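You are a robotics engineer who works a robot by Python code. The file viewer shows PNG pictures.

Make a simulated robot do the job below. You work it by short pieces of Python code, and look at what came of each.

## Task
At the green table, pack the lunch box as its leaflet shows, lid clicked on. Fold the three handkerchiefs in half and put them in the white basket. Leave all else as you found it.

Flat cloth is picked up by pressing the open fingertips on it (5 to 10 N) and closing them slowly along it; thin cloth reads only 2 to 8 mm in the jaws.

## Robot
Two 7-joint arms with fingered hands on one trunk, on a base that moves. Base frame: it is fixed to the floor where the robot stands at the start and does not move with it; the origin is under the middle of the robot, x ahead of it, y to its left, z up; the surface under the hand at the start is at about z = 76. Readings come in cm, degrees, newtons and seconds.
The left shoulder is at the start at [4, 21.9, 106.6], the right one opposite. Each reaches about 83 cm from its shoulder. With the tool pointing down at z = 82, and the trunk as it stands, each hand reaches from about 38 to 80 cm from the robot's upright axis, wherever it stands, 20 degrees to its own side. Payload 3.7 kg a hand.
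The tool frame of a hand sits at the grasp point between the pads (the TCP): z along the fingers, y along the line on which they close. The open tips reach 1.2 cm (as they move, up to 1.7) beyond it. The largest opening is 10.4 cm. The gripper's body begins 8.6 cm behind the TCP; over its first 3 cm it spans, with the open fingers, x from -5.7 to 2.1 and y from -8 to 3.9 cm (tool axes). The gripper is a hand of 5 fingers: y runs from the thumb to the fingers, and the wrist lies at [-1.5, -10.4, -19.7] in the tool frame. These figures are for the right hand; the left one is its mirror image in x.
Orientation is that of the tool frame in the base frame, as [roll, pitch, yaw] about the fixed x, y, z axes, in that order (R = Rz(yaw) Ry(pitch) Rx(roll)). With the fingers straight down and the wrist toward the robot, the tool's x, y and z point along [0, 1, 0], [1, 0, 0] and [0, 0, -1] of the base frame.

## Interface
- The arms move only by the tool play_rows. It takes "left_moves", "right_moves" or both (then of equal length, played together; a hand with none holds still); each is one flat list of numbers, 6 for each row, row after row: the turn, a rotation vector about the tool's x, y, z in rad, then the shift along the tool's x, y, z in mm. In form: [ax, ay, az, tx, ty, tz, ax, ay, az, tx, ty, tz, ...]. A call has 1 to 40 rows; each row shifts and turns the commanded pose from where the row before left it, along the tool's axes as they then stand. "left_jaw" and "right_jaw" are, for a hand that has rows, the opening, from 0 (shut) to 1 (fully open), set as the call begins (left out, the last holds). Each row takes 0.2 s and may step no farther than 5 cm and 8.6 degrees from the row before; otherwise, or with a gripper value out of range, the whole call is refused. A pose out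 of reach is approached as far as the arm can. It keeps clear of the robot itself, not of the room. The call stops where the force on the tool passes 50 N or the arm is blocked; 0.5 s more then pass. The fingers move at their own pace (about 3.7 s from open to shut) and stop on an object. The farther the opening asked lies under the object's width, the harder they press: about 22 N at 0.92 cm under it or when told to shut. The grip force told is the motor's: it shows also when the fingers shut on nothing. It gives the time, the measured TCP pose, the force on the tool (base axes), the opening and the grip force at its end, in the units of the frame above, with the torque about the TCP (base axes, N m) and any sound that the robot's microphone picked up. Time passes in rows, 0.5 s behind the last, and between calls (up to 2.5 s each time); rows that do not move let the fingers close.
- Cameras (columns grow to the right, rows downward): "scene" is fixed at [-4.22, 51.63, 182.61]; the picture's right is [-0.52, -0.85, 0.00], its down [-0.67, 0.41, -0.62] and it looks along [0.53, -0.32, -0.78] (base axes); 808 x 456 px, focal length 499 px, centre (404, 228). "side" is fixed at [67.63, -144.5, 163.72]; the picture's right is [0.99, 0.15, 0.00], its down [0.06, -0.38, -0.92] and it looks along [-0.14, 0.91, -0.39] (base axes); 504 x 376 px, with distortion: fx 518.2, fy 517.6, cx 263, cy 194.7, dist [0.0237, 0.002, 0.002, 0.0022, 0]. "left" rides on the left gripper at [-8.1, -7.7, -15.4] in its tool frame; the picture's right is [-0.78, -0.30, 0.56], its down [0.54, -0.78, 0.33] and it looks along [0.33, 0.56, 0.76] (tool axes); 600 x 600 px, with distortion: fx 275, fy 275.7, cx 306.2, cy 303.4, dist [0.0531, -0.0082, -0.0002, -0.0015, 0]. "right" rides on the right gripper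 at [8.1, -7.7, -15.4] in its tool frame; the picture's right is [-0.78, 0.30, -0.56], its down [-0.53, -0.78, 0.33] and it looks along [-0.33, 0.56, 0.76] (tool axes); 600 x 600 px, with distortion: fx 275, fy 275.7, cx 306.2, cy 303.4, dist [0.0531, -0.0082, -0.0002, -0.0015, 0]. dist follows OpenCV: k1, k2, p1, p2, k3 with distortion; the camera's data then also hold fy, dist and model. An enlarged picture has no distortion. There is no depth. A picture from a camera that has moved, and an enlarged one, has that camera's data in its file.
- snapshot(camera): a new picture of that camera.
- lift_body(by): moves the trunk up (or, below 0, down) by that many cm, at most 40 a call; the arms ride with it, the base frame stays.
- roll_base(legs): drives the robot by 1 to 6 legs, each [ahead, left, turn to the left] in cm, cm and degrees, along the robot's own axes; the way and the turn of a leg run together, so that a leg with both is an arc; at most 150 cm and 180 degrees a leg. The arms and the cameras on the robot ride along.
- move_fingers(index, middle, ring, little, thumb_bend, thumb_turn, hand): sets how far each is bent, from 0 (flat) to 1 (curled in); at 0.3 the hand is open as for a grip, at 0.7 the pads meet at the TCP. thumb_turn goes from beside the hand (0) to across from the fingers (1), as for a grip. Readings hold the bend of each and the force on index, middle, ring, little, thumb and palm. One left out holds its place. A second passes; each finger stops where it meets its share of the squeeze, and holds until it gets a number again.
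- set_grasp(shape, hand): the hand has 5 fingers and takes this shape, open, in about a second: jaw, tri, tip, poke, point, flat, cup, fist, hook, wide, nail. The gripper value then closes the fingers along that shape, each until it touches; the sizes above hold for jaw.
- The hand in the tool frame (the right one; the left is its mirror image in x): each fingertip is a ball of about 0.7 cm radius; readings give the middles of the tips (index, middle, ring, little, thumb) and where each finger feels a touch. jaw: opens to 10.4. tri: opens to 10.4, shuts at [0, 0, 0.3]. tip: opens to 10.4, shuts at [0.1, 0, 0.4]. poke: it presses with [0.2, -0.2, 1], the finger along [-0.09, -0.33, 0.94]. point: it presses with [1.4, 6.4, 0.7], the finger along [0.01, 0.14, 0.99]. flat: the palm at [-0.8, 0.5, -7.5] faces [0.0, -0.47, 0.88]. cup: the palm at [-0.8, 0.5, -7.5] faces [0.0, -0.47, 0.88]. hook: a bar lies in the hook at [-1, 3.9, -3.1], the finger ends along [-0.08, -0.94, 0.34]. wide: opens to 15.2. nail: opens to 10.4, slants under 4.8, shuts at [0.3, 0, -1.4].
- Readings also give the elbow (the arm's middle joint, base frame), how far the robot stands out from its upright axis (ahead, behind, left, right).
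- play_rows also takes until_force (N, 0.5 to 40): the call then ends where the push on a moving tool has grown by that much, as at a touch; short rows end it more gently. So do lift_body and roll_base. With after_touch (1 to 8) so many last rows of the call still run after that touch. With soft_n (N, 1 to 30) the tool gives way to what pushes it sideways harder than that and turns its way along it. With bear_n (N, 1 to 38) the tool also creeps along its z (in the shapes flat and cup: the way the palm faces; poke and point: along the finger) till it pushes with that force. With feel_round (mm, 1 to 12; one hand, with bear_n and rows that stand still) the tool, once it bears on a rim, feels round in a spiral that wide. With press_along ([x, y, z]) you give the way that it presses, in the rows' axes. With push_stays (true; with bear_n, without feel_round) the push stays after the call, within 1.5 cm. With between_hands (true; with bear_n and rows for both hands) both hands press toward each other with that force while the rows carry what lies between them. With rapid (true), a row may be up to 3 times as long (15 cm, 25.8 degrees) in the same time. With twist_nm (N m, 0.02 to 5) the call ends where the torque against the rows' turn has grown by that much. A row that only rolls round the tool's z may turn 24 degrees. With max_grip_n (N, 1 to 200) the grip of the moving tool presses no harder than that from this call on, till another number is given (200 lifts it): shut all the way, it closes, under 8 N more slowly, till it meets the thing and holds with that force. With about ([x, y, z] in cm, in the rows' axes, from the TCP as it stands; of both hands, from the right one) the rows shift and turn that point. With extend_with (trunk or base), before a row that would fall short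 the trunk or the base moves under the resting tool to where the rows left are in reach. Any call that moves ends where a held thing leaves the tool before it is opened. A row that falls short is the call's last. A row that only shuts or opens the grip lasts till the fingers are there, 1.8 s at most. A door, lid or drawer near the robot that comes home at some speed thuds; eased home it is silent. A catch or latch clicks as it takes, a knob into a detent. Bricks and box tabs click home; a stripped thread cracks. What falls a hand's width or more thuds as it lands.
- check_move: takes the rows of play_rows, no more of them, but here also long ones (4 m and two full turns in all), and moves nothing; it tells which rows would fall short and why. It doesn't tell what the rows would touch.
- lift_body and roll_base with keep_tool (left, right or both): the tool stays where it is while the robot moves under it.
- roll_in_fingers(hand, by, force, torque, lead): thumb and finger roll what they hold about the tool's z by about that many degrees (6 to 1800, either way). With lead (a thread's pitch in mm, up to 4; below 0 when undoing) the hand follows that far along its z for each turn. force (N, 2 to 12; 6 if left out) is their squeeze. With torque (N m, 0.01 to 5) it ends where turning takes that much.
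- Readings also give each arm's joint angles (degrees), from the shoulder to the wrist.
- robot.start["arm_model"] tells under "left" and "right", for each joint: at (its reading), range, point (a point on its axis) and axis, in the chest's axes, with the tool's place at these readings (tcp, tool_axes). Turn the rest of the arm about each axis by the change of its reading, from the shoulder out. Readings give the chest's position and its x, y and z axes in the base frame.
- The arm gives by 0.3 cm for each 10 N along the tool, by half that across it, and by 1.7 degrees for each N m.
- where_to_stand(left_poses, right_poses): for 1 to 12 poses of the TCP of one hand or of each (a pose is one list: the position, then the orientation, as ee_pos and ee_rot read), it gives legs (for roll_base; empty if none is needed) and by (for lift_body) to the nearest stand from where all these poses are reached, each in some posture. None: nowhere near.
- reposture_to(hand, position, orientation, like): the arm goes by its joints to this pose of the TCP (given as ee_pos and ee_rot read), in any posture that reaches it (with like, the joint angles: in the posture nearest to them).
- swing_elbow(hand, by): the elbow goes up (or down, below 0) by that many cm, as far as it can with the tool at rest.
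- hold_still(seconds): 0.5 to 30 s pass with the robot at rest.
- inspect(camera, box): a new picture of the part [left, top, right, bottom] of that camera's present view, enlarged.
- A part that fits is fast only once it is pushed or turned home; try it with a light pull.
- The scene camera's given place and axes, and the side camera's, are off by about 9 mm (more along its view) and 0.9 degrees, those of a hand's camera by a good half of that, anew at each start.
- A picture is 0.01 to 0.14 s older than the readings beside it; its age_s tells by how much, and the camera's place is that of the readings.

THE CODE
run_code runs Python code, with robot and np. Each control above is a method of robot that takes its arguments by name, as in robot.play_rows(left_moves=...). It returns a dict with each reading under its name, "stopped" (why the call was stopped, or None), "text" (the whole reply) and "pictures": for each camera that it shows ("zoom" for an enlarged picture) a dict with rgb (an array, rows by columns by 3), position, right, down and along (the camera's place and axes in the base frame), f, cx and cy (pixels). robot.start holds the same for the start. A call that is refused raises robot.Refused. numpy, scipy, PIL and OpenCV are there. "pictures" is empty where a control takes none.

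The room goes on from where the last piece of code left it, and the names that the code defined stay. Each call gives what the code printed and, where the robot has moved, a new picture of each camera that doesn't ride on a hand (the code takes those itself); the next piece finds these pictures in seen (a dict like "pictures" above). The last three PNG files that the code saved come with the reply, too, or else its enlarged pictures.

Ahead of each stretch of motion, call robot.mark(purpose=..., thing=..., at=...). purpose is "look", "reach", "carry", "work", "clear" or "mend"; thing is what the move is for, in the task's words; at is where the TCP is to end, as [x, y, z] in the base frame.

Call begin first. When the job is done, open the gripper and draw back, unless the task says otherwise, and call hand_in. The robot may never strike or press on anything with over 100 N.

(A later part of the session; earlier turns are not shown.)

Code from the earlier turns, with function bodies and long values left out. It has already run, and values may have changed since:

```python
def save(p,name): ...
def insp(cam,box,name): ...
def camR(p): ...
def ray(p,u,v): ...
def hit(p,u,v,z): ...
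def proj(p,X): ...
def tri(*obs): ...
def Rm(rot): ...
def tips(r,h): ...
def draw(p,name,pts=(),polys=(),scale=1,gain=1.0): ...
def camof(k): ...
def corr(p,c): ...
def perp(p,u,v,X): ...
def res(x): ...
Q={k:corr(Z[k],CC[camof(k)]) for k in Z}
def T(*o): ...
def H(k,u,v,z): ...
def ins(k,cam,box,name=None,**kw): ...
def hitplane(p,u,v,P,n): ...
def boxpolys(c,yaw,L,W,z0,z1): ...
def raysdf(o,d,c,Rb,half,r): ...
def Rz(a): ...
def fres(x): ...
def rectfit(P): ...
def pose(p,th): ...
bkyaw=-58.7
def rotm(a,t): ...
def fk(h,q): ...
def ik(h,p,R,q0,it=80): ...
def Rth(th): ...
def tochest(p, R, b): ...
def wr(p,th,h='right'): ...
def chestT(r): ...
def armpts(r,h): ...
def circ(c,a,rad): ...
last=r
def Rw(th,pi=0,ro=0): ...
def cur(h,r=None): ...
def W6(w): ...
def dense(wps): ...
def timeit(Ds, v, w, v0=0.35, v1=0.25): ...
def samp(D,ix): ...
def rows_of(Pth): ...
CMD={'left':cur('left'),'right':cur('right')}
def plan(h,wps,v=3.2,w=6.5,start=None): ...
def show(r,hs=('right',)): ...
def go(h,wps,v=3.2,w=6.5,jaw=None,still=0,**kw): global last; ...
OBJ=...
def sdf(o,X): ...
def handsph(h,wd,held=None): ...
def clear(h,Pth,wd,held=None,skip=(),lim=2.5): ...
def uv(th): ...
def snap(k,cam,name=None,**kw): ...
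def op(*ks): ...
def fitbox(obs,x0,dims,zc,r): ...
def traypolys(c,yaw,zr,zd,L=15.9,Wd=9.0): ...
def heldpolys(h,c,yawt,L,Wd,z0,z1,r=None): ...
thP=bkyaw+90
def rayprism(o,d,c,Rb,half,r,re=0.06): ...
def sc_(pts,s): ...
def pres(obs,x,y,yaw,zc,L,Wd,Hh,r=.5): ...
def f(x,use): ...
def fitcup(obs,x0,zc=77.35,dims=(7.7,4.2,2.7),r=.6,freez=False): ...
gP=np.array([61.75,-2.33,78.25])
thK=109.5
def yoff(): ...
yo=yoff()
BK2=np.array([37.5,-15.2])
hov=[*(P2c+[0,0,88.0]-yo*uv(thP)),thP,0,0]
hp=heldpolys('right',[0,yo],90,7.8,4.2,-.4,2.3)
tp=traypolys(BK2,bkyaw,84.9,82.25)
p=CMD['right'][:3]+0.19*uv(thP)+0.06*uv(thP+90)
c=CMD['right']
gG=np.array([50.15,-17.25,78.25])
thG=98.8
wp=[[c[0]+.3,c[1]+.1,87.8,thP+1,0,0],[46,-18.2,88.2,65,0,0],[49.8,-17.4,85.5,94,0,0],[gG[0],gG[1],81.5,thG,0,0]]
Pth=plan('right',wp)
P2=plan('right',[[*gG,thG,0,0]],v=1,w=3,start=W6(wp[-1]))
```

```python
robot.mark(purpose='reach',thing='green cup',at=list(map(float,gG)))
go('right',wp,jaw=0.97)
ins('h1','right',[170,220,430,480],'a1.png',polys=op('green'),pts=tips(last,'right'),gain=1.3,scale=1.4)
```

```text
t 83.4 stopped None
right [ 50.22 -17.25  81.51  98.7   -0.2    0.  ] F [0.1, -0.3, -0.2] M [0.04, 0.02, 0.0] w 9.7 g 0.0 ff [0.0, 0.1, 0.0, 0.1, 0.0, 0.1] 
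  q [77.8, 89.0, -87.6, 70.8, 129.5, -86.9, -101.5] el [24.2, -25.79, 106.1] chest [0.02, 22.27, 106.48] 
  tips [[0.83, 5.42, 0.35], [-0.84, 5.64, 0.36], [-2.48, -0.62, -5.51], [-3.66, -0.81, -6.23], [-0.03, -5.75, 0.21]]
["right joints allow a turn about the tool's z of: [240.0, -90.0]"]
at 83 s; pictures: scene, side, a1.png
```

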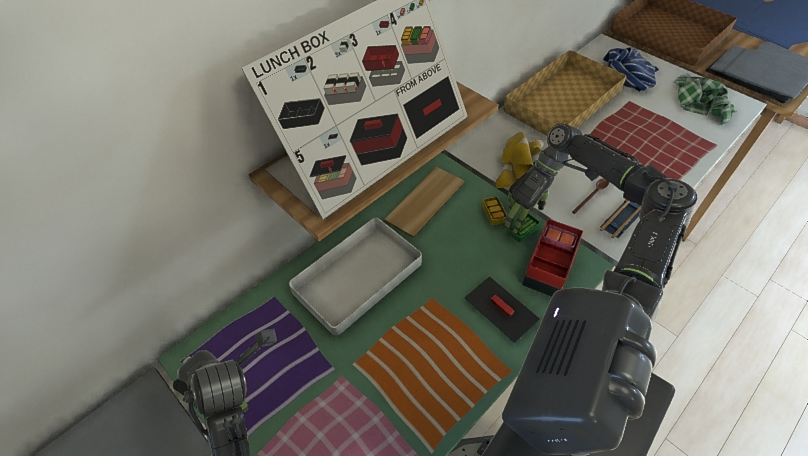

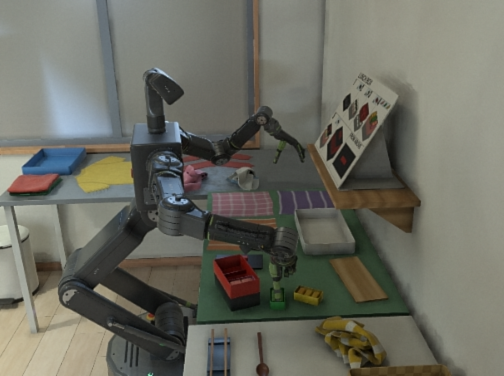

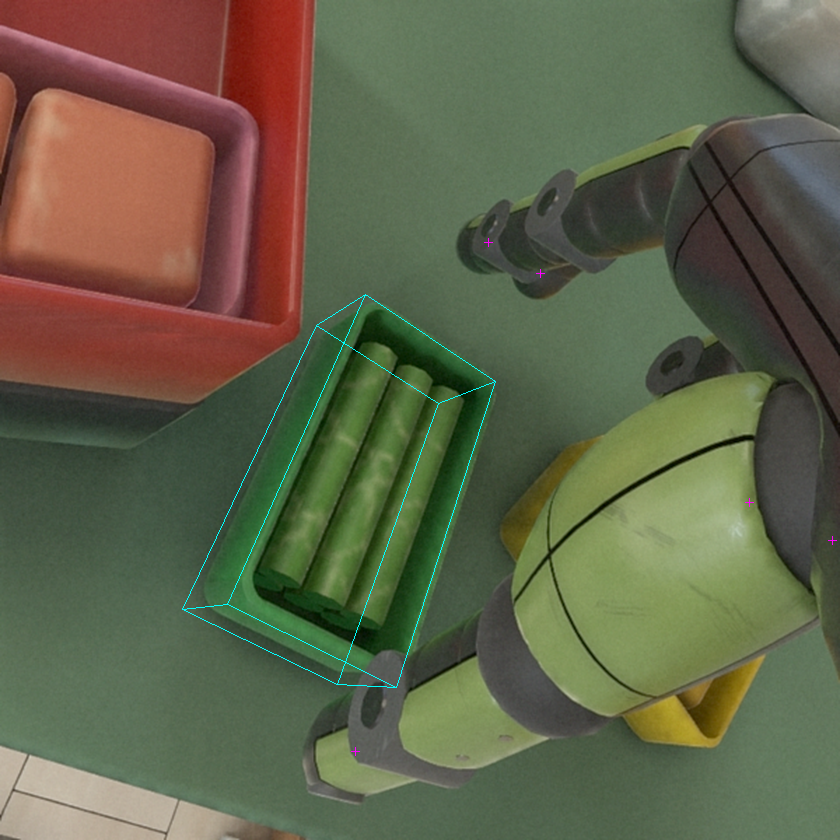

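```python
gG=np.array([50.13,-17.32,78.25])
go('right',[[*gG,thG,0,0]],v=1,w=3)
go('right',[],jaw=0.62,still=6,max_grip_n=4)
yo=yoff(); print(yo)
assert 7<last['right_width']<8
hov=[*(np.r_[BK2,88.0]+(0.15-yo)*uv(thP)),thP,0,0]
wp=[[gG[0],gG[1],82,thG,0,0],[49.3,-17.2,87.3,92,0,0],[44,-16.3,89.3,60,0,0],hov]
Pth=plan('right',wp,v=2.8,w=6); clear('right',Pth,7.7,held=(2.1,3.85,-.4,2.3),skip=('green',))
chk=robot.check_move(right_moves=rows_of(Pth))['text']; print(chk); assert chk.startswith('every row')
robot.mark(purpose='carry',thing='green cup into the red tray',at=[float(hov[0]),float(hov[1]),86.15])
go('right',wp,v=2.8,w=6)
hp=heldpolys('right',[0,yo],90,7.8,4.2,-.4,2.3)
ins('h1','right',[140,210,440,510],'a1.png',polys=tp+hp,gain=1.5,scale=1.4)
ins('s1','scene',[515,205,605,290],'a2.png',polys=tp+hp,gain=1.5)
ins('s2','side',[200,240,280,305],'a3.png',polys=tp+hp,gain=1.5,scale=1.6)
```

```text
t 84.7 stopped None
right [ 50.2  -17.38  78.18  98.7   -0.2    0.1 ] F [0.2, -0.2, 0.2] M [0.01, 0.01, 0.01] w 9.7 g 0.2 ff [0.0, 0.1, 0.1, 0.0, 0.0, 0.0] 
  q [73.9, 87.6, -89.9, 68.8, 131.9, -82.8, -105.7] el [24.8, -25.5, 105.6] chest [0.04, 22.27, 106.48] 
  tips [[0.83, 5.42, 0.35], [-0.84, 5.64, 0.36], [-2.48, -0.62, -5.51], [-3.66, -0.81, -6.23], [-0.03, -5.75, 0.21]]
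["right joints allow a turn about the tool's z of: [70.0, -90.0]"]
t 86.7 stopped None
right [ 50.21 -17.39  78.2   98.7   -0.2    0.  ] F [0.2, -0.3, 0.1] M [0.02, 0.01, 0.01] w 7.25 g 4.1 ff [2.1, 2.4, 0.1, 0.0, 4.6, 0.0] 
  q [73.9, 87.6, -89.9, 68.9, 131.9, -82.7, -105.7] el [24.8, -25.5, 105.6] chest [0.04, 22.27, 106.48] 
  tips [[0.9, 4.58, 0.37], [-0.81, 4.64, 0.38], [-2.51, -0.59, -6.16], [-3.74, -0.64, -6.8], [0.02, -4.3, 0.33]]
["right joints allow a turn about the tool's z of: [70.0, -90.0]"]
0.1549999999999998
16 rows {'yellow': (2.46, 'sph8', 'row0.0'), 'table': (-0.05, 'sph13', 'row0.0'), 'black': (0.8, 'sph13', 'row16.8')}
every row is in reach
right fingertips at the last pose, as now bent (base frame): [[41.0, -12.0, 87.5], [41.9, -13.5, 87.5], [38.3, -17.6, 94.1], [38.9, -18.6, 94.7], [33.9, -17.4, 87.6]]
t 91.1 stopped None
right [ 37.55 -15.17  87.85  31.6   -0.     0.1 ] F [0.0, -0.1, -0.5] M [0.0, 0.0, 0.0] w 7.63 g 3.8 ff [1.7, 2.5, 0.0, 0.0, 4.2, 0.0] 
  q [80.8, 133.2, -84.7, 126.7, 108.4, -50.4, -23.8] el [0.6, -26.7, 110.0] chest [-0.09, 22.3, 106.55] 
  tips [[0.82, 4.65, 0.36], [-0.81, 4.64, 0.38], [-2.47, -0.45, -6.25], [-3.74, -0.64, -6.8], [0.07, -4.24, 0.28]]
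["right joints allow a turn about the tool's z of: [50.0, -120.0]"]
at 91 s; pictures: scene, side, a1.png, a2.png, a3.png
```

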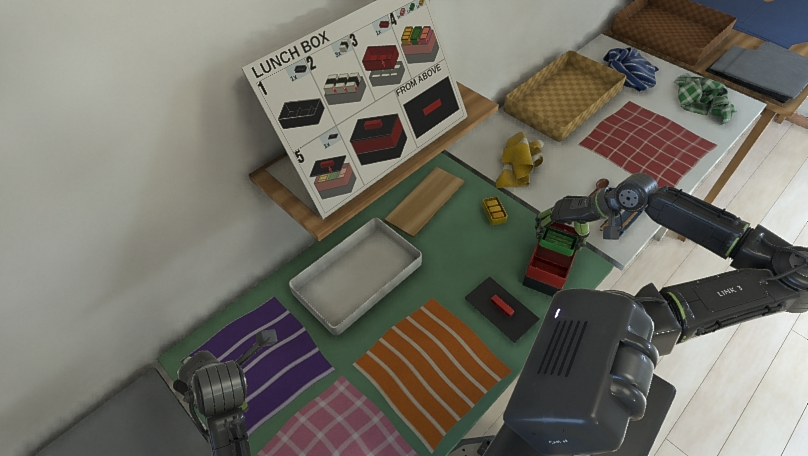

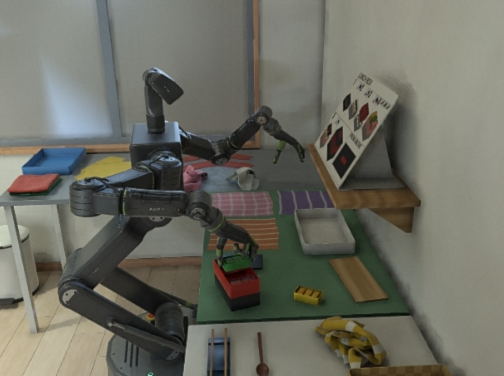

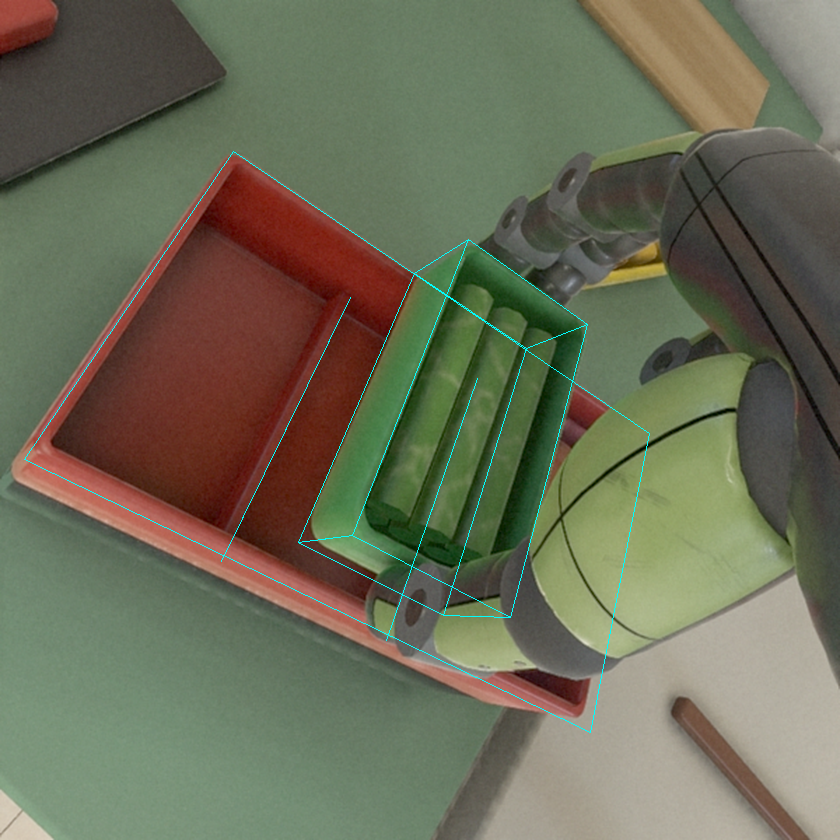

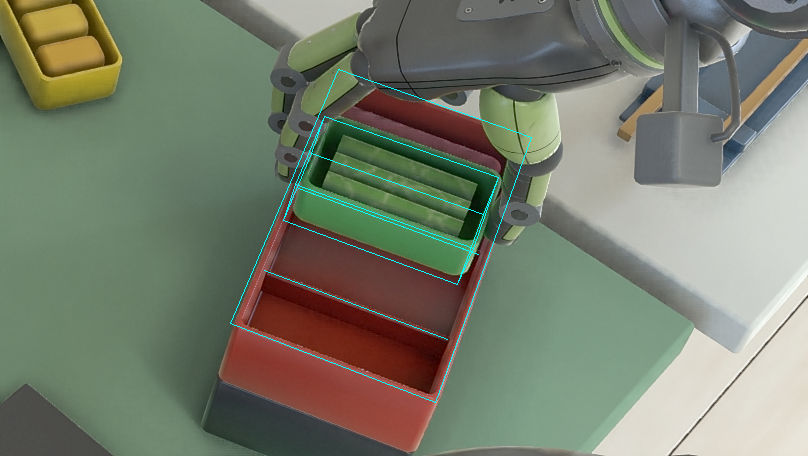

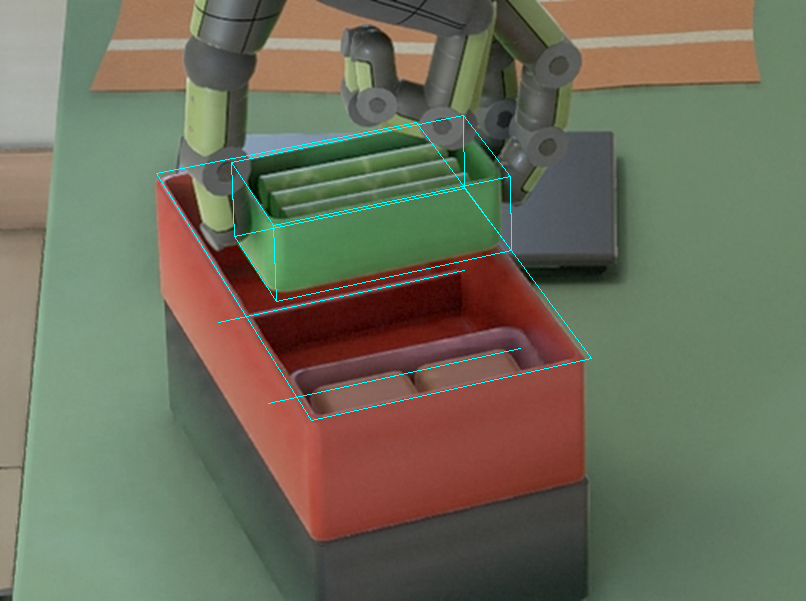

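```python
p=CMD['right'][:3]+0.12*uv(thP+90)-0.03*uv(thP)
r=go('right',[[p[0],p[1],87.5,thP-.3,0,0],[p[0],p[1],86.3,thP-.3,0,0]],v=0.5,until_force=1.8)
ins('h1','right',[150,220,420,490],'a1.png',gain=1.5)
if last['right_ee_pos'][2]<86.5:
    c=CMD['right']; robot.mark(purpose='clear',thing='green cup',at=[float(c[0]),float(c[1]),88.0])
    go('right',[],jaw=0.9,still=3)
ins('h2','right',[150,220,420,490],'a2.png',gain=1.5)
ins('s1','scene',[515,205,605,290],'a3.png',gain=1.5)
```

```text
t 92.8 stopped None
right [ 37.48 -15.08  86.22  31.2   -0.1   -0.2 ] F [0.1, 0.0, -0.5] M [-0.01, 0.01, 0.01] w 7.53 g 3.9 ff [1.9, 2.4, 0.0, 0.1, 4.3, 0.0] 
  q [80.3, 133.1, -88.0, 127.3, 105.9, -47.1, -23.4] el [0.69, -26.68, 110.1] chest [-0.09, 22.3, 106.55] 
  tips [[0.86, 4.67, 0.38], [-0.81, 4.64, 0.38], [-2.47, -0.45, -6.25], [-3.74, -0.64, -6.8], [-0.02, -4.32, 0.31]]
["right joints allow a turn about the tool's z of: [50.0, -130.0]"]
t 94.5 stopped None
right [ 37.47 -15.08  86.22  31.2   -0.1   -0.2 ] F [0.2, -0.1, -0.1] M [0.01, 0.02, 0.02] w 9.46 g 0.0 ff [0.0, 0.0, 0.1, 0.0, 0.1, 0.0] 
  q [80.3, 133.1, -88.0, 127.3, 105.9, -47.1, -23.4] el [0.69, -26.68, 110.1] chest [-0.09, 22.3, 106.55] 
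  tips [[0.92, 5.3, 0.36], [-0.88, 5.43, 0.33], [-2.47, -0.74, -5.7], [-3.65, -0.8, -6.16], [0.0, -5.48, 0.28]]
["right joints allow a turn about the tool's z of: [50.0, -130.0]"]
at 95 s; pictures: scene, side, a1.png, a2.png, a3.png
```

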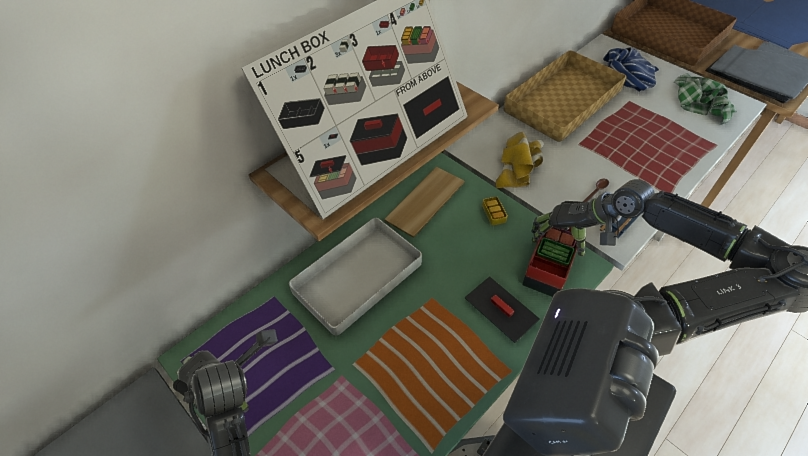

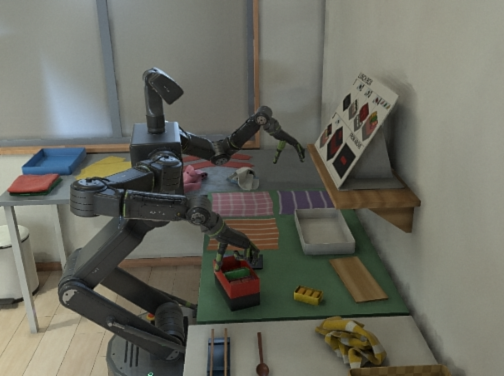

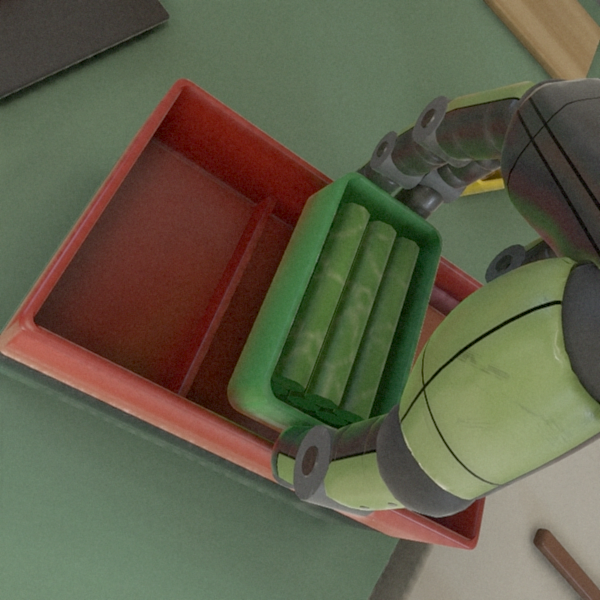

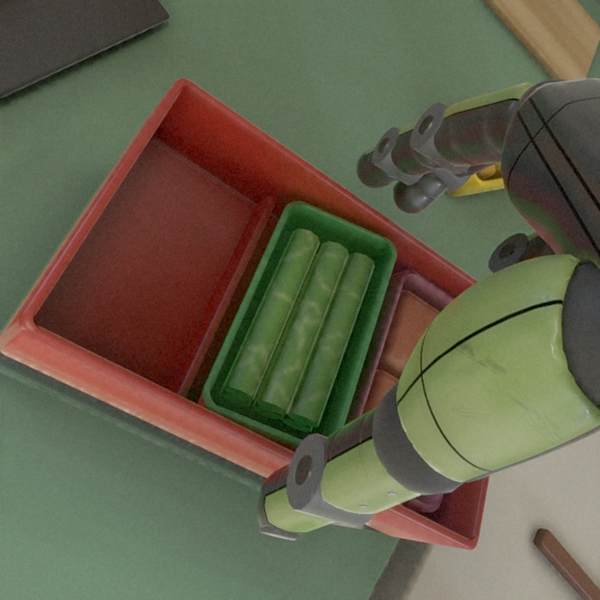

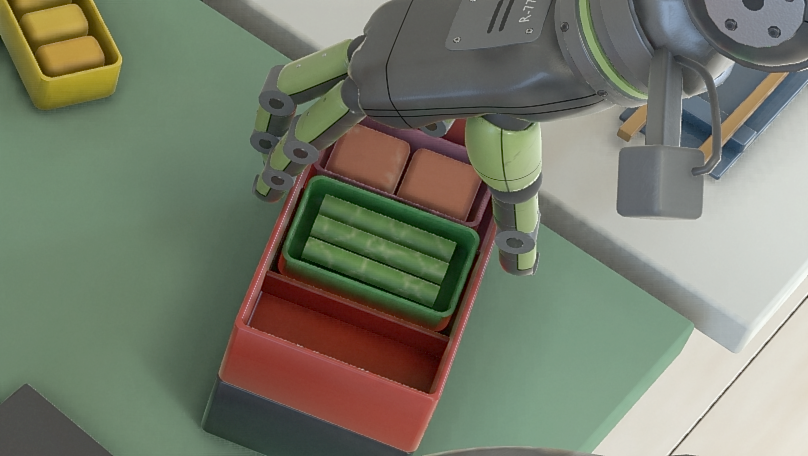

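```python
OBJ.pop('green'); c=CMD['right']
gY=np.array([58.95,-14.45,78.2]); thY=-18.3
wp=[[c[0]+.3,c[1]+.1,87.8,thP-1,0,0],[47,-14.8,88.5,8,0,0],[56.5,-14.5,85.5,-14,0,0],[gY[0],gY[1],81.5,thY,0,0]]
Pth=plan('right',wp); clear('right',Pth,9.8)
P2=plan('right',[[*gY,thY,0,0]],v=1,w=3,start=W6(wp[-1])); clear('right',P2,9.8)
chk=robot.check_move(right_moves=rows_of(Pth)+rows_of(P2))['text']; print(chk); assert chk.startswith('every row')
robot.mark(purpose='reach',thing='yellow cup',at=list(map(float,gY)))
go('right',wp,jaw=0.97)
ins('h1','right',[170,220,430,480],'a1.png',polys=op('yellow'),pts=tips(last,'right'),gain=1.3,scale=1.4)
ins('s2','side',[200,245,280,310],'a3.png',gain=1.5,scale=1.6)
```

```text
11 rows {'black': (0.54, 'sph2', 'row0.0'), 'yellow': (1.92, 'sph0', 'row11.8')}
6 rows {'yellow': (0.9, 'sph0', 'row6.8'), 'table': (0.75, 'sph0', 'row6.8')}
every row is in reach
right fingertips at the last pose, as now bent (base frame): [[64.3, -15.2, 77.7], [63.9, -17.0, 77.7], [57.6, -16.5, 83.7], [57.1, -17.5, 84.3], [53.8, -12.7, 77.8]]
t 97.7 stopped None
right [ 59.04 -14.38  81.4  -18.3    0.3   -0.2 ] F [0.2, -0.1, 0.0] M [0.01, 0.02, 0.02] w 9.58 g 0.0 ff [0.1, 0.1, 0.0, 0.0, 0.0, 0.0] 
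  q [63.0, 91.2, -73.4, 103.8, 54.4, -59.0, 63.4] el [23.1, -26.3, 106.5] chest [0.03, 22.31, 106.56] 
  tips [[0.93, 5.7, 0.28], [-0.95, 5.75, 0.41], [-2.47, -0.74, -5.7], [-3.65, -0.8, -6.16], [-0.01, -5.79, 0.19]]
["right joints allow a turn about the tool's z of: [160.0, -150.0]"]
at 98 s; pictures: scene, side, a1.png, a3.png
```

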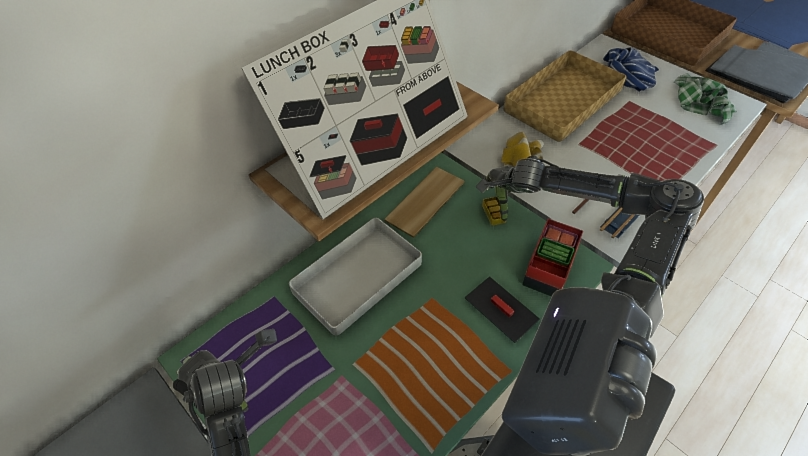

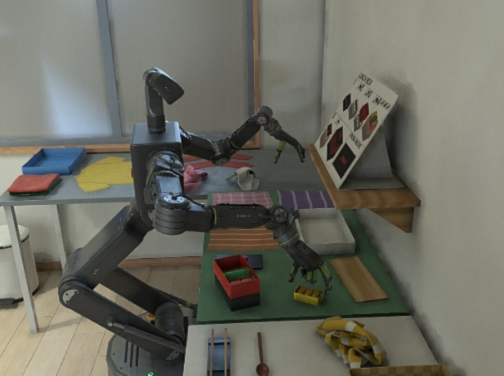

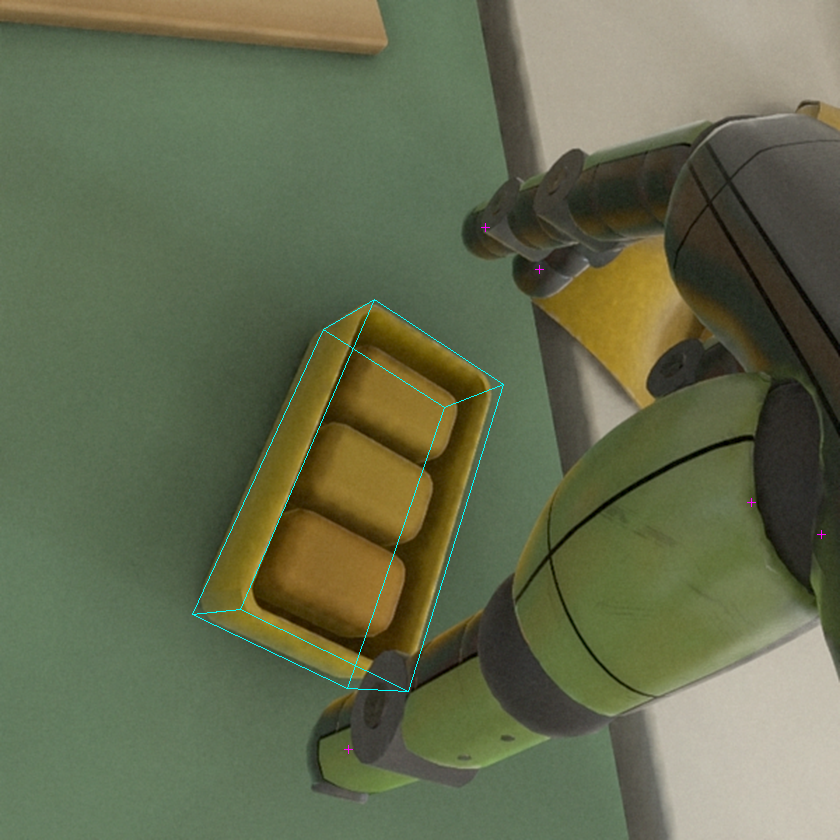

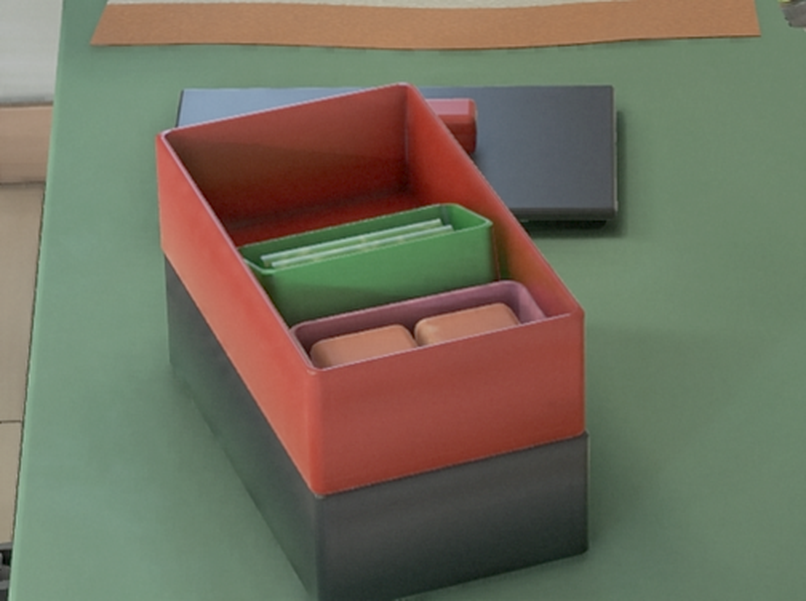

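```python
ins('g1','scene',[525,218,590,275],'a1.png',gain=1.5,scale=1.5)
ins('g2','side',[213,255,263,295],'a2.png',gain=1.5,scale=2)
snap('g3','right','a3.png',gain=1.4)
```

```text
at 98 s; pictures: a1.png, a2.png, a3.png
```

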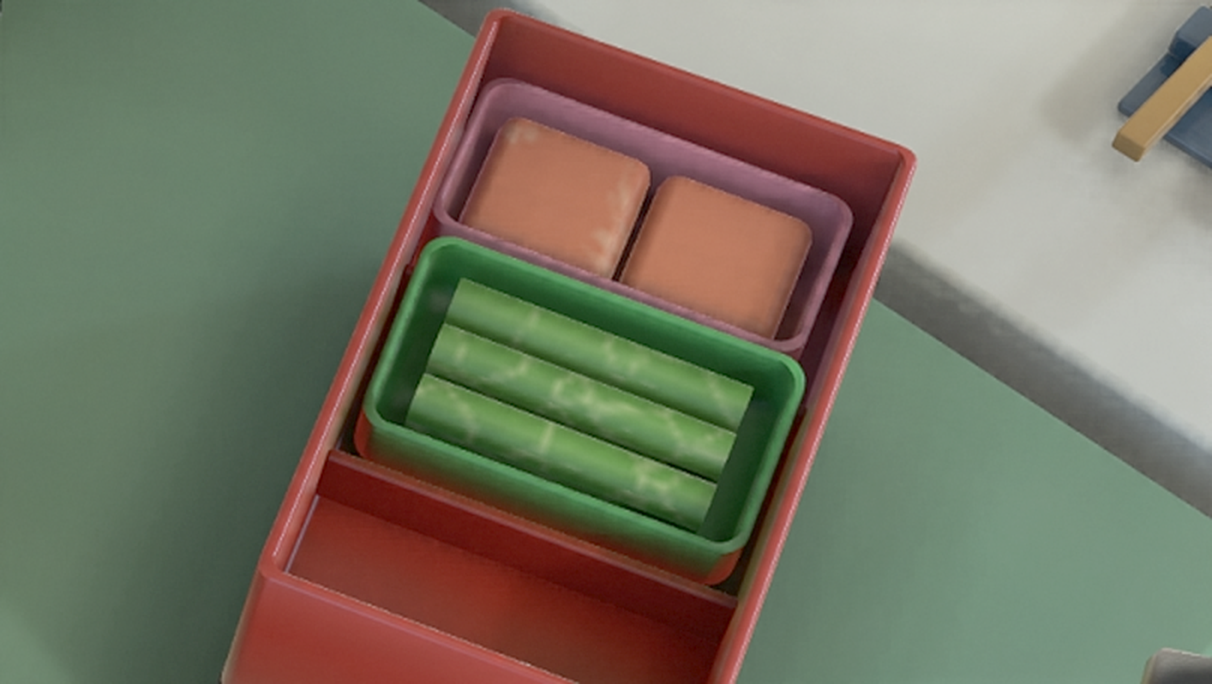

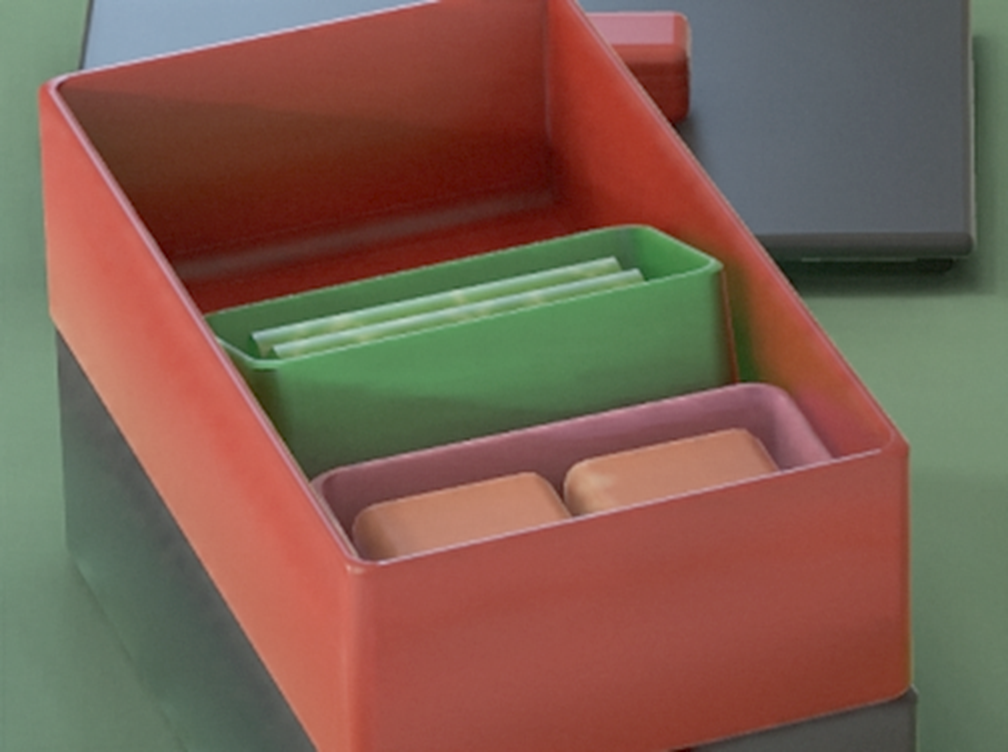

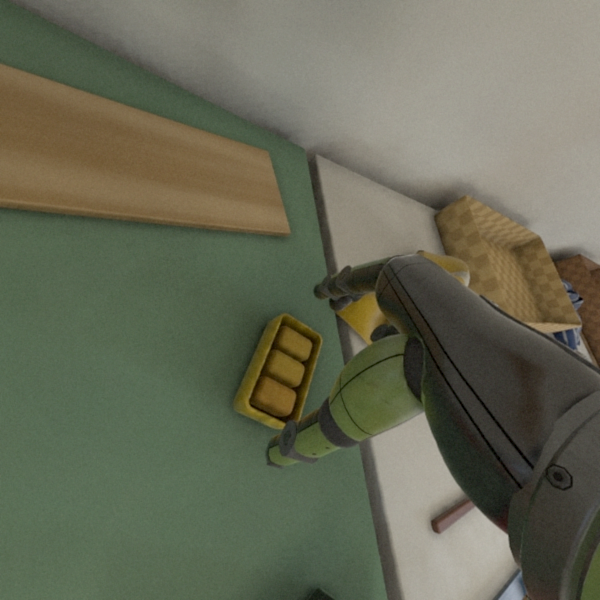

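```python
def bx(X): d=np.array(X)-np.r_[BK2,0]; return np.array([d@uv(bkyaw),d@uv(thP),X[2]])
def T2(a,b):
    X,e=tri((Q['g1'],*sc_([a],1.5)[0]),(Q['g2'],*sc_([b],2)[0])); return bx(X),e.max().round(2)
print('green RF',T2((432,242),(720,264)),'RN',T2((802,362),(262,366)),'LF',T2((366,418),(640,226)))
print('pink LF',T2((436,217),(772,384)),'LN',T2((797,350),(314,476)))
print('red',T2((493,9),(908,447)),T2((915,153),(351,570)))
print('divider L',[bx(hit(Q['g1'],*p,z)) for p in sc_([(335,452),(733,601)],1.5) for z in(82.25,)])
print('divider R',[bx(hit(Q['g1'],*p,82.25)) for p in sc_([(410,268),(805,410)],1.5)])
print('green bottom L',[bx(hit(Q['g1'],*p,80.9)) for p in sc_([(365,455),(715,585)],1.5)])
```

```text
green RF (array([ 1.48,  3.68, 84.66]), np.float64(0.04)) RN (array([ 1.75, -3.83, 84.74]), np.float64(0.08)) LF (array([-2.25,  3.64, 83.29]), np.float64(0.0))
pink LF (array([ 3.17,  3.87, 83.41]), np.float64(0.02)) LN (array([ 3.08, -3.6 , 83.47]), np.float64(0.03))
red (array([ 7.78,  4.35, 84.84]), np.float64(0.04)) (array([ 7.85, -4.47, 84.86]), np.float64(0.06))
divider L [array([-2.53,  3.98, 82.25]), array([-2.53, -4.16, 82.25])]
divider R [array([ 2.63,  4.02, 82.25]), array([ 2.67, -4.21, 82.25])]
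green bottom L [array([-1.31,  3.47, 80.9 ]), array([-1.28, -3.78, 80.9 ])]
at 98 s; pictures: none, as the robot has not moved
```

```python
def fb(u,v,z): return np.r_[BK2,z]+u*uv(bkyaw)+v*uv(thP)
robot.mark(purpose='mend',thing='green cup caught on the divider',at=[float(x) for x in fb(2.3,0,84.5)])
wp=[[57.5,-14.8,85.5,-12,0,0],[48,-16.5,89,12,0,0],[*fb(3.3,0,88.0),thP,0,0]]
Pth=plan('right',wp); clear('right',Pth,9.8)
go('right',wp)
last=robot.set_grasp(shape='poke',hand='right'); show(last)
ins('g1','scene',[515,205,605,290],'a1.png',pts=tips(last,'right')[:1],gain=1.5)
ins('g2','side',[200,240,280,305],'a2.png',pts=tips(last,'right')[:1],gain=1.5,scale=1.6)
ins('g3','right',[170,240,430,500],'a3.png',pts=tips(last,'right')[:1],polys=tp,gain=1.4)
print(bx(tips(last,'right')[0]))
```

```text
10 rows {'yellow': (1.92, 'sph0', 'row0.0'), 'black': (1.86, 'sph0', 'row10.5')}
t 100.9 stopped None
right [ 39.31 -17.99  87.92  31.4    0.1   -0.3 ] F [0.3, 0.2, -0.1] M [-0.03, 0.03, 0.01] w 9.58 g 0.1 ff [0.0, 0.0, 0.0, 0.0, 0.0, 0.1] 
  q [80.4, 130.7, -84.4, 119.7, 111.4, -51.7, -29.1] el [1.9, -27.08, 109.91] chest [-0.11, 22.29, 106.43] 
  tips [[0.93, 5.7, 0.28], [-0.84, 5.77, 0.41], [-2.47, -0.74, -5.7], [-3.65, -0.8, -6.16], [-0.01, -5.79, 0.19]]
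["right joints allow a turn about the tool's z of: [160.0, -120.0]"]
t 102.5 stopped None
right [ 39.3  -18.    87.92  31.4    0.1   -0.3 ] F [0.1, 0.0, -0.2] M [0.0, 0.0, 0.01] w 0.0 g 0.0 ff [0.1, 0.1, 0.1, 0.0, 0.0, 0.1] 
  q [80.4, 130.7, -84.4, 119.7, 111.4, -51.7, -29.1] el [1.9, -27.08, 109.91] chest [-0.11, 22.29, 106.43] 
  tips [[0.23, 0.57, 0.53], [-0.81, -0.18, -4.45], [-2.51, -0.73, -5.13], [-3.85, -0.94, -5.52], [1.06, -0.02, -3.95]]
[ 3.1   0.65 87.39]
at 102 s; pictures: scene, side, a1.png, a2.png, a3.png
```

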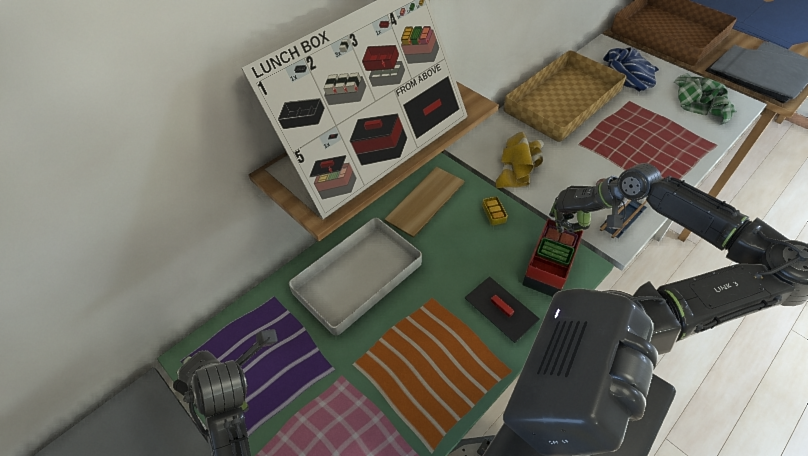

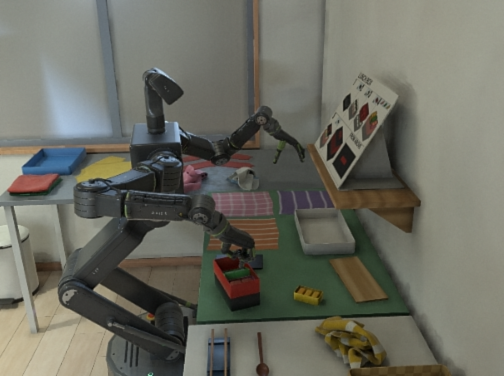

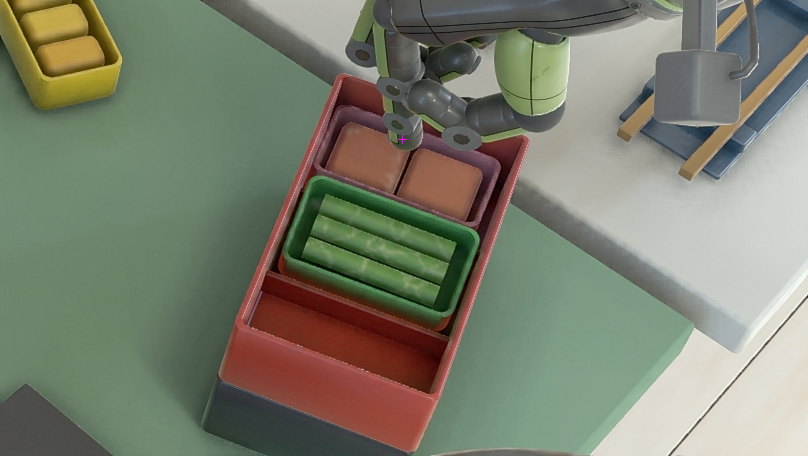

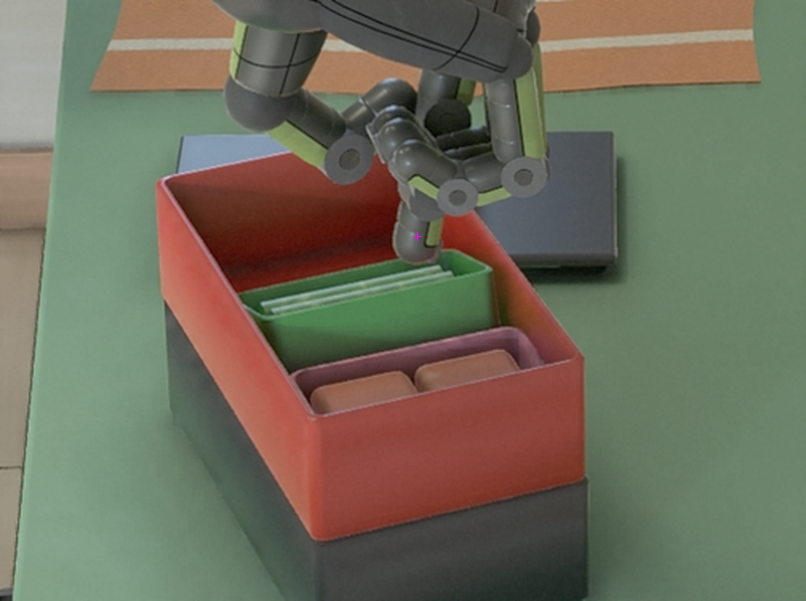

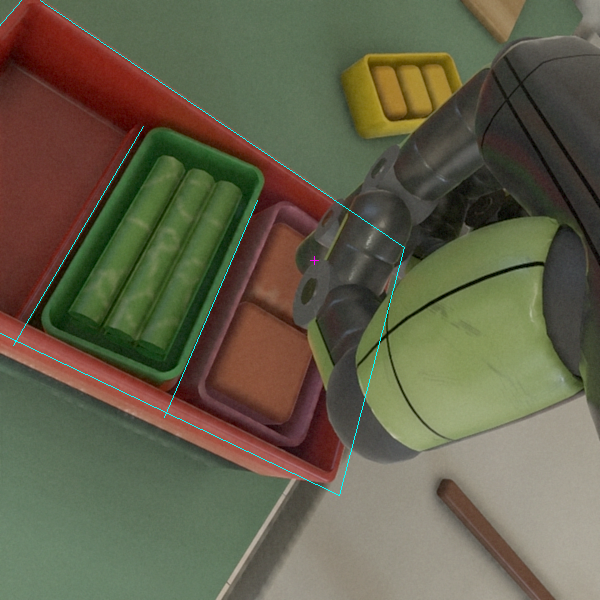

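```python
def ballw(u,v,z): return [*fb(u+.23,v-.6,z+.58),thP,0,0]
go('right',[ballw(3.0,-.2,85.2),ballw(2.85,-.2,84.5)],v=0.8,until_force=2.5)
if not last['stopped']:
    go('right',[ballw(1.85,-.2,84.25)],v=0.25,until_force=3)
print(bx(tips(last,'right')[0]))
ins('g1','scene',[525,218,590,275],'a1.png',gain=1.5)
ins('g2','side',[213,255,263,295],'a2.png',gain=1.5,scale=1.6)
ins('g3','right',[170,240,430,500],'a3.png',gain=1.4)
```

```text
t 104.3 stopped None
right [ 38.52 -18.24  84.97  31.4    0.1   -0.3 ] F [0.1, -0.3, -0.2] M [0.04, 0.0, 0.02] w 0.0 g 0.0 ff [0.1, 0.0, 0.0, 0.0, 0.1, 0.1] 
  q [81.1, 131.6, -90.7, 120.2, 109.9, -47.2, -31.7] el [1.39, -27.01, 109.49] chest [-0.11, 22.29, 106.43] 
  tips [[0.24, -0.09, 0.34], [-0.81, -0.34, -4.78], [-2.46, -0.74, -5.5], [-3.78, -0.85, -6.09], [0.62, -0.32, -4.08]]
["right joints allow a turn about the tool's z of: [160.0, -130.0]"]
t 105.8 stopped None
right [ 38.03 -17.42  84.74  31.4    0.1   -0.3 ] F [0.2, -0.1, -0.2] M [0.02, 0.01, 0.02] w 0.0 g 0.2 ff [0.0, 0.0, 0.1, 0.1, 0.1, 0.1] 
  q [80.6, 132.3, -91.1, 122.3, 108.8, -45.9, -30.3] el [1.0, -26.9, 109.7] chest [-0.11, 22.3, 106.43] 
  tips [[0.24, -0.09, 0.34], [-0.81, -0.34, -4.78], [-2.46, -0.74, -5.5], [-3.78, -0.85, -6.09], [0.62, -0.32, -4.08]]
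["right joints allow a turn about the tool's z of: [160.0, -140.0]"]
[ 1.93 -0.79 84.4 ]
at 106 s; pictures: scene, side, a1.png, a2.png, a3.png
```

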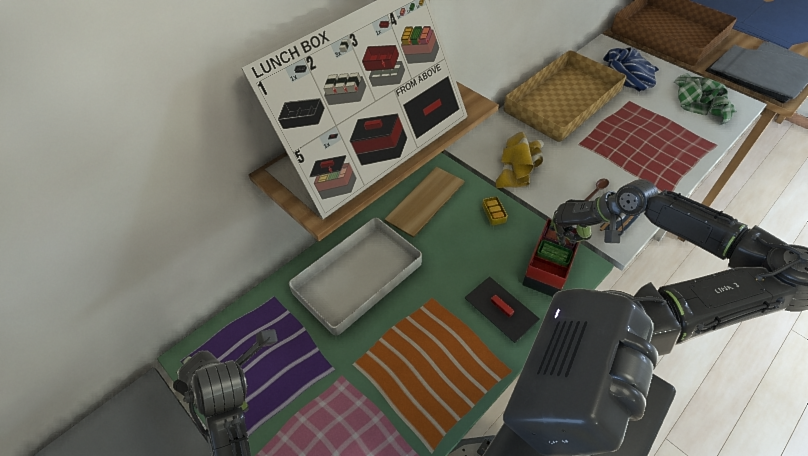

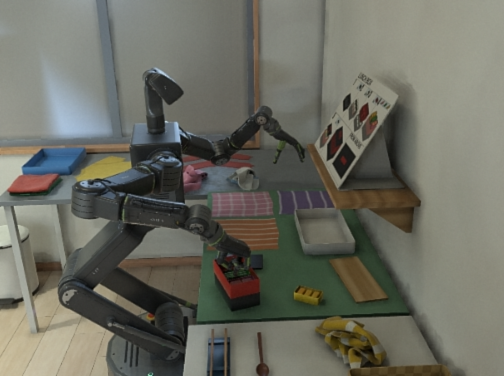

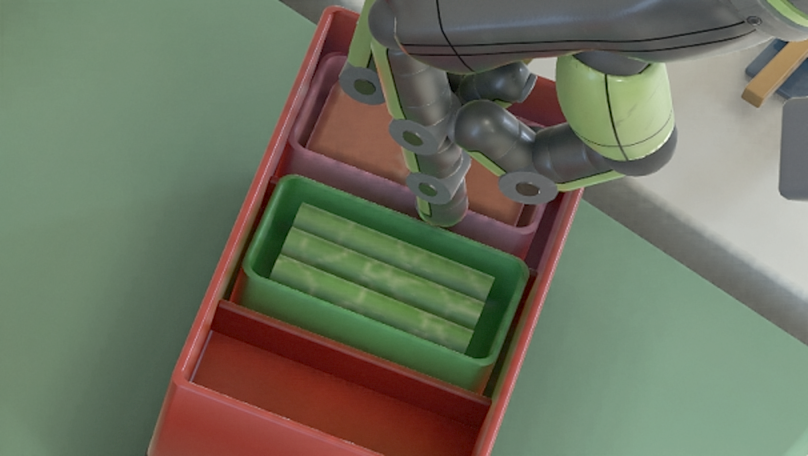

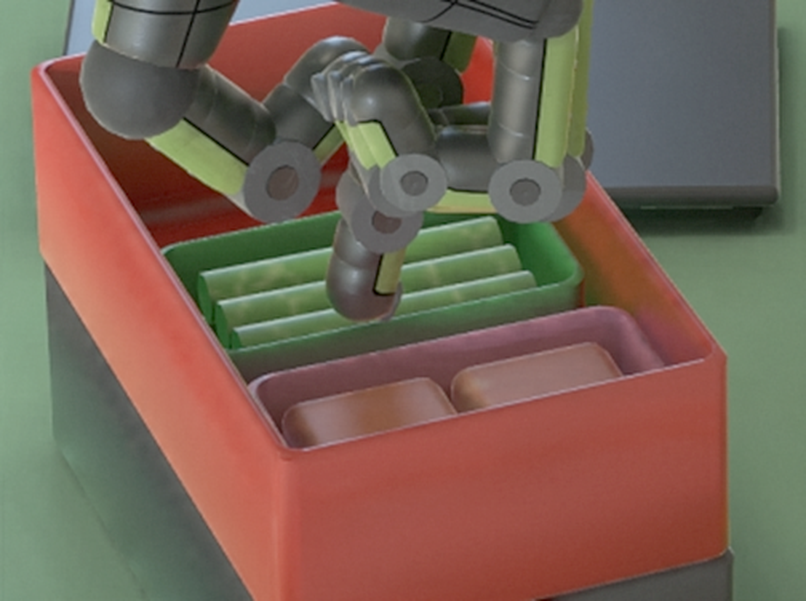

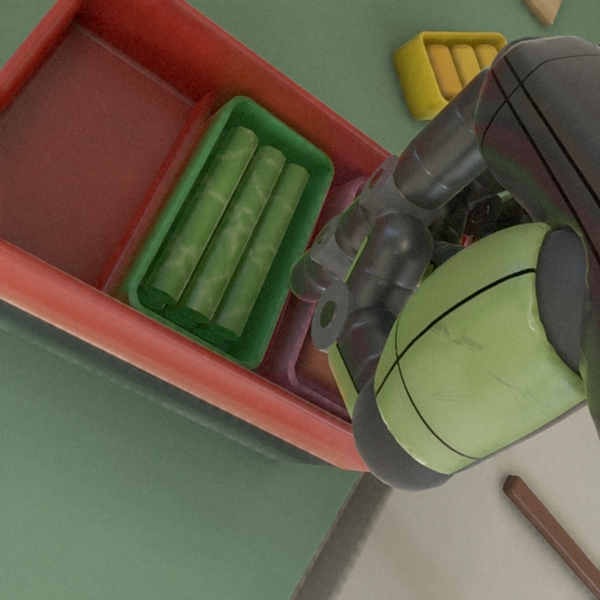

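```python
c=CMD['right']
gY=np.array([58.9,-14.42,78.25]); thY=-18.3
wp=[[c[0]+.1,c[1],87.3,thP,0,0],[47,-15.8,88.5,8,0,0],[56.5,-14.7,85.5,-14,0,0],[gY[0],gY[1],82,thY,0,0]]
robot.mark(purpose='reach',thing='yellow cup',at=list(map(float,gY)))
go('right',wp)
last=robot.set_grasp(shape='tri',hand='right'); show(last)
ins('h1','right',[170,220,430,480],'a1.png',polys=op('yellow'),pts=tips(last,'right'),gain=1.3)
ins('g1','scene',[525,218,590,275],'a2.png',gain=1.5,polys=[boxpolys(fb(0.1,0,0),thP,7.7,4.2,83.45,83.45)[0]])
ins('g2','side',[213,255,263,295],'a3.png',gain=1.5,scale=1.6,polys=[boxpolys(fb(0.1,0,0),thP,7.7,4.2,83.45,83.45)[0]])
```

```text
t 108.9 stopped None
right [ 58.96 -14.42  81.88 -18.1   -0.    -0.3 ] F [0.2, 0.1, -0.3] M [-0.02, 0.0, 0.0] w 0.0 g 0.1 ff [0.0, 0.1, 0.0, 0.0, 0.1, 0.0] 
  q [60.8, 91.4, -70.3, 103.9, 55.4, -59.7, 62.2] el [23.0, -26.29, 106.61] chest [0.01, 22.3, 106.48] 
  tips [[0.24, -0.09, 0.34], [-0.81, -0.34, -4.78], [-2.46, -0.74, -5.5], [-3.78, -0.85, -6.09], [0.62, -0.32, -4.08]]
["right joints allow a turn about the tool's z of: [150.0, -150.0]"]
t 109.8 stopped None
right [ 58.96 -14.42  81.87 -18.1   -0.    -0.3 ] F [0.1, 0.0, -0.2] M [-0.02, -0.01, 0.0] w 9.33 g 0.0 ff [0.0, 0.1, 0.0, 0.0, 0.0, 0.0] 
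  q [60.7, 91.4, -70.3, 103.9, 55.4, -59.7, 62.2] el [23.0, -26.29, 106.61] chest [0.01, 22.3, 106.48] 
  tips [[0.83, 5.64, 0.4], [-0.85, 5.18, 0.36], [-2.48, -0.66, -5.67], [-3.72, -0.81, -6.19], [-0.09, -5.69, 0.25]]
at 110 s; pictures: scene, side, a1.png, a2.png, a3.png
```

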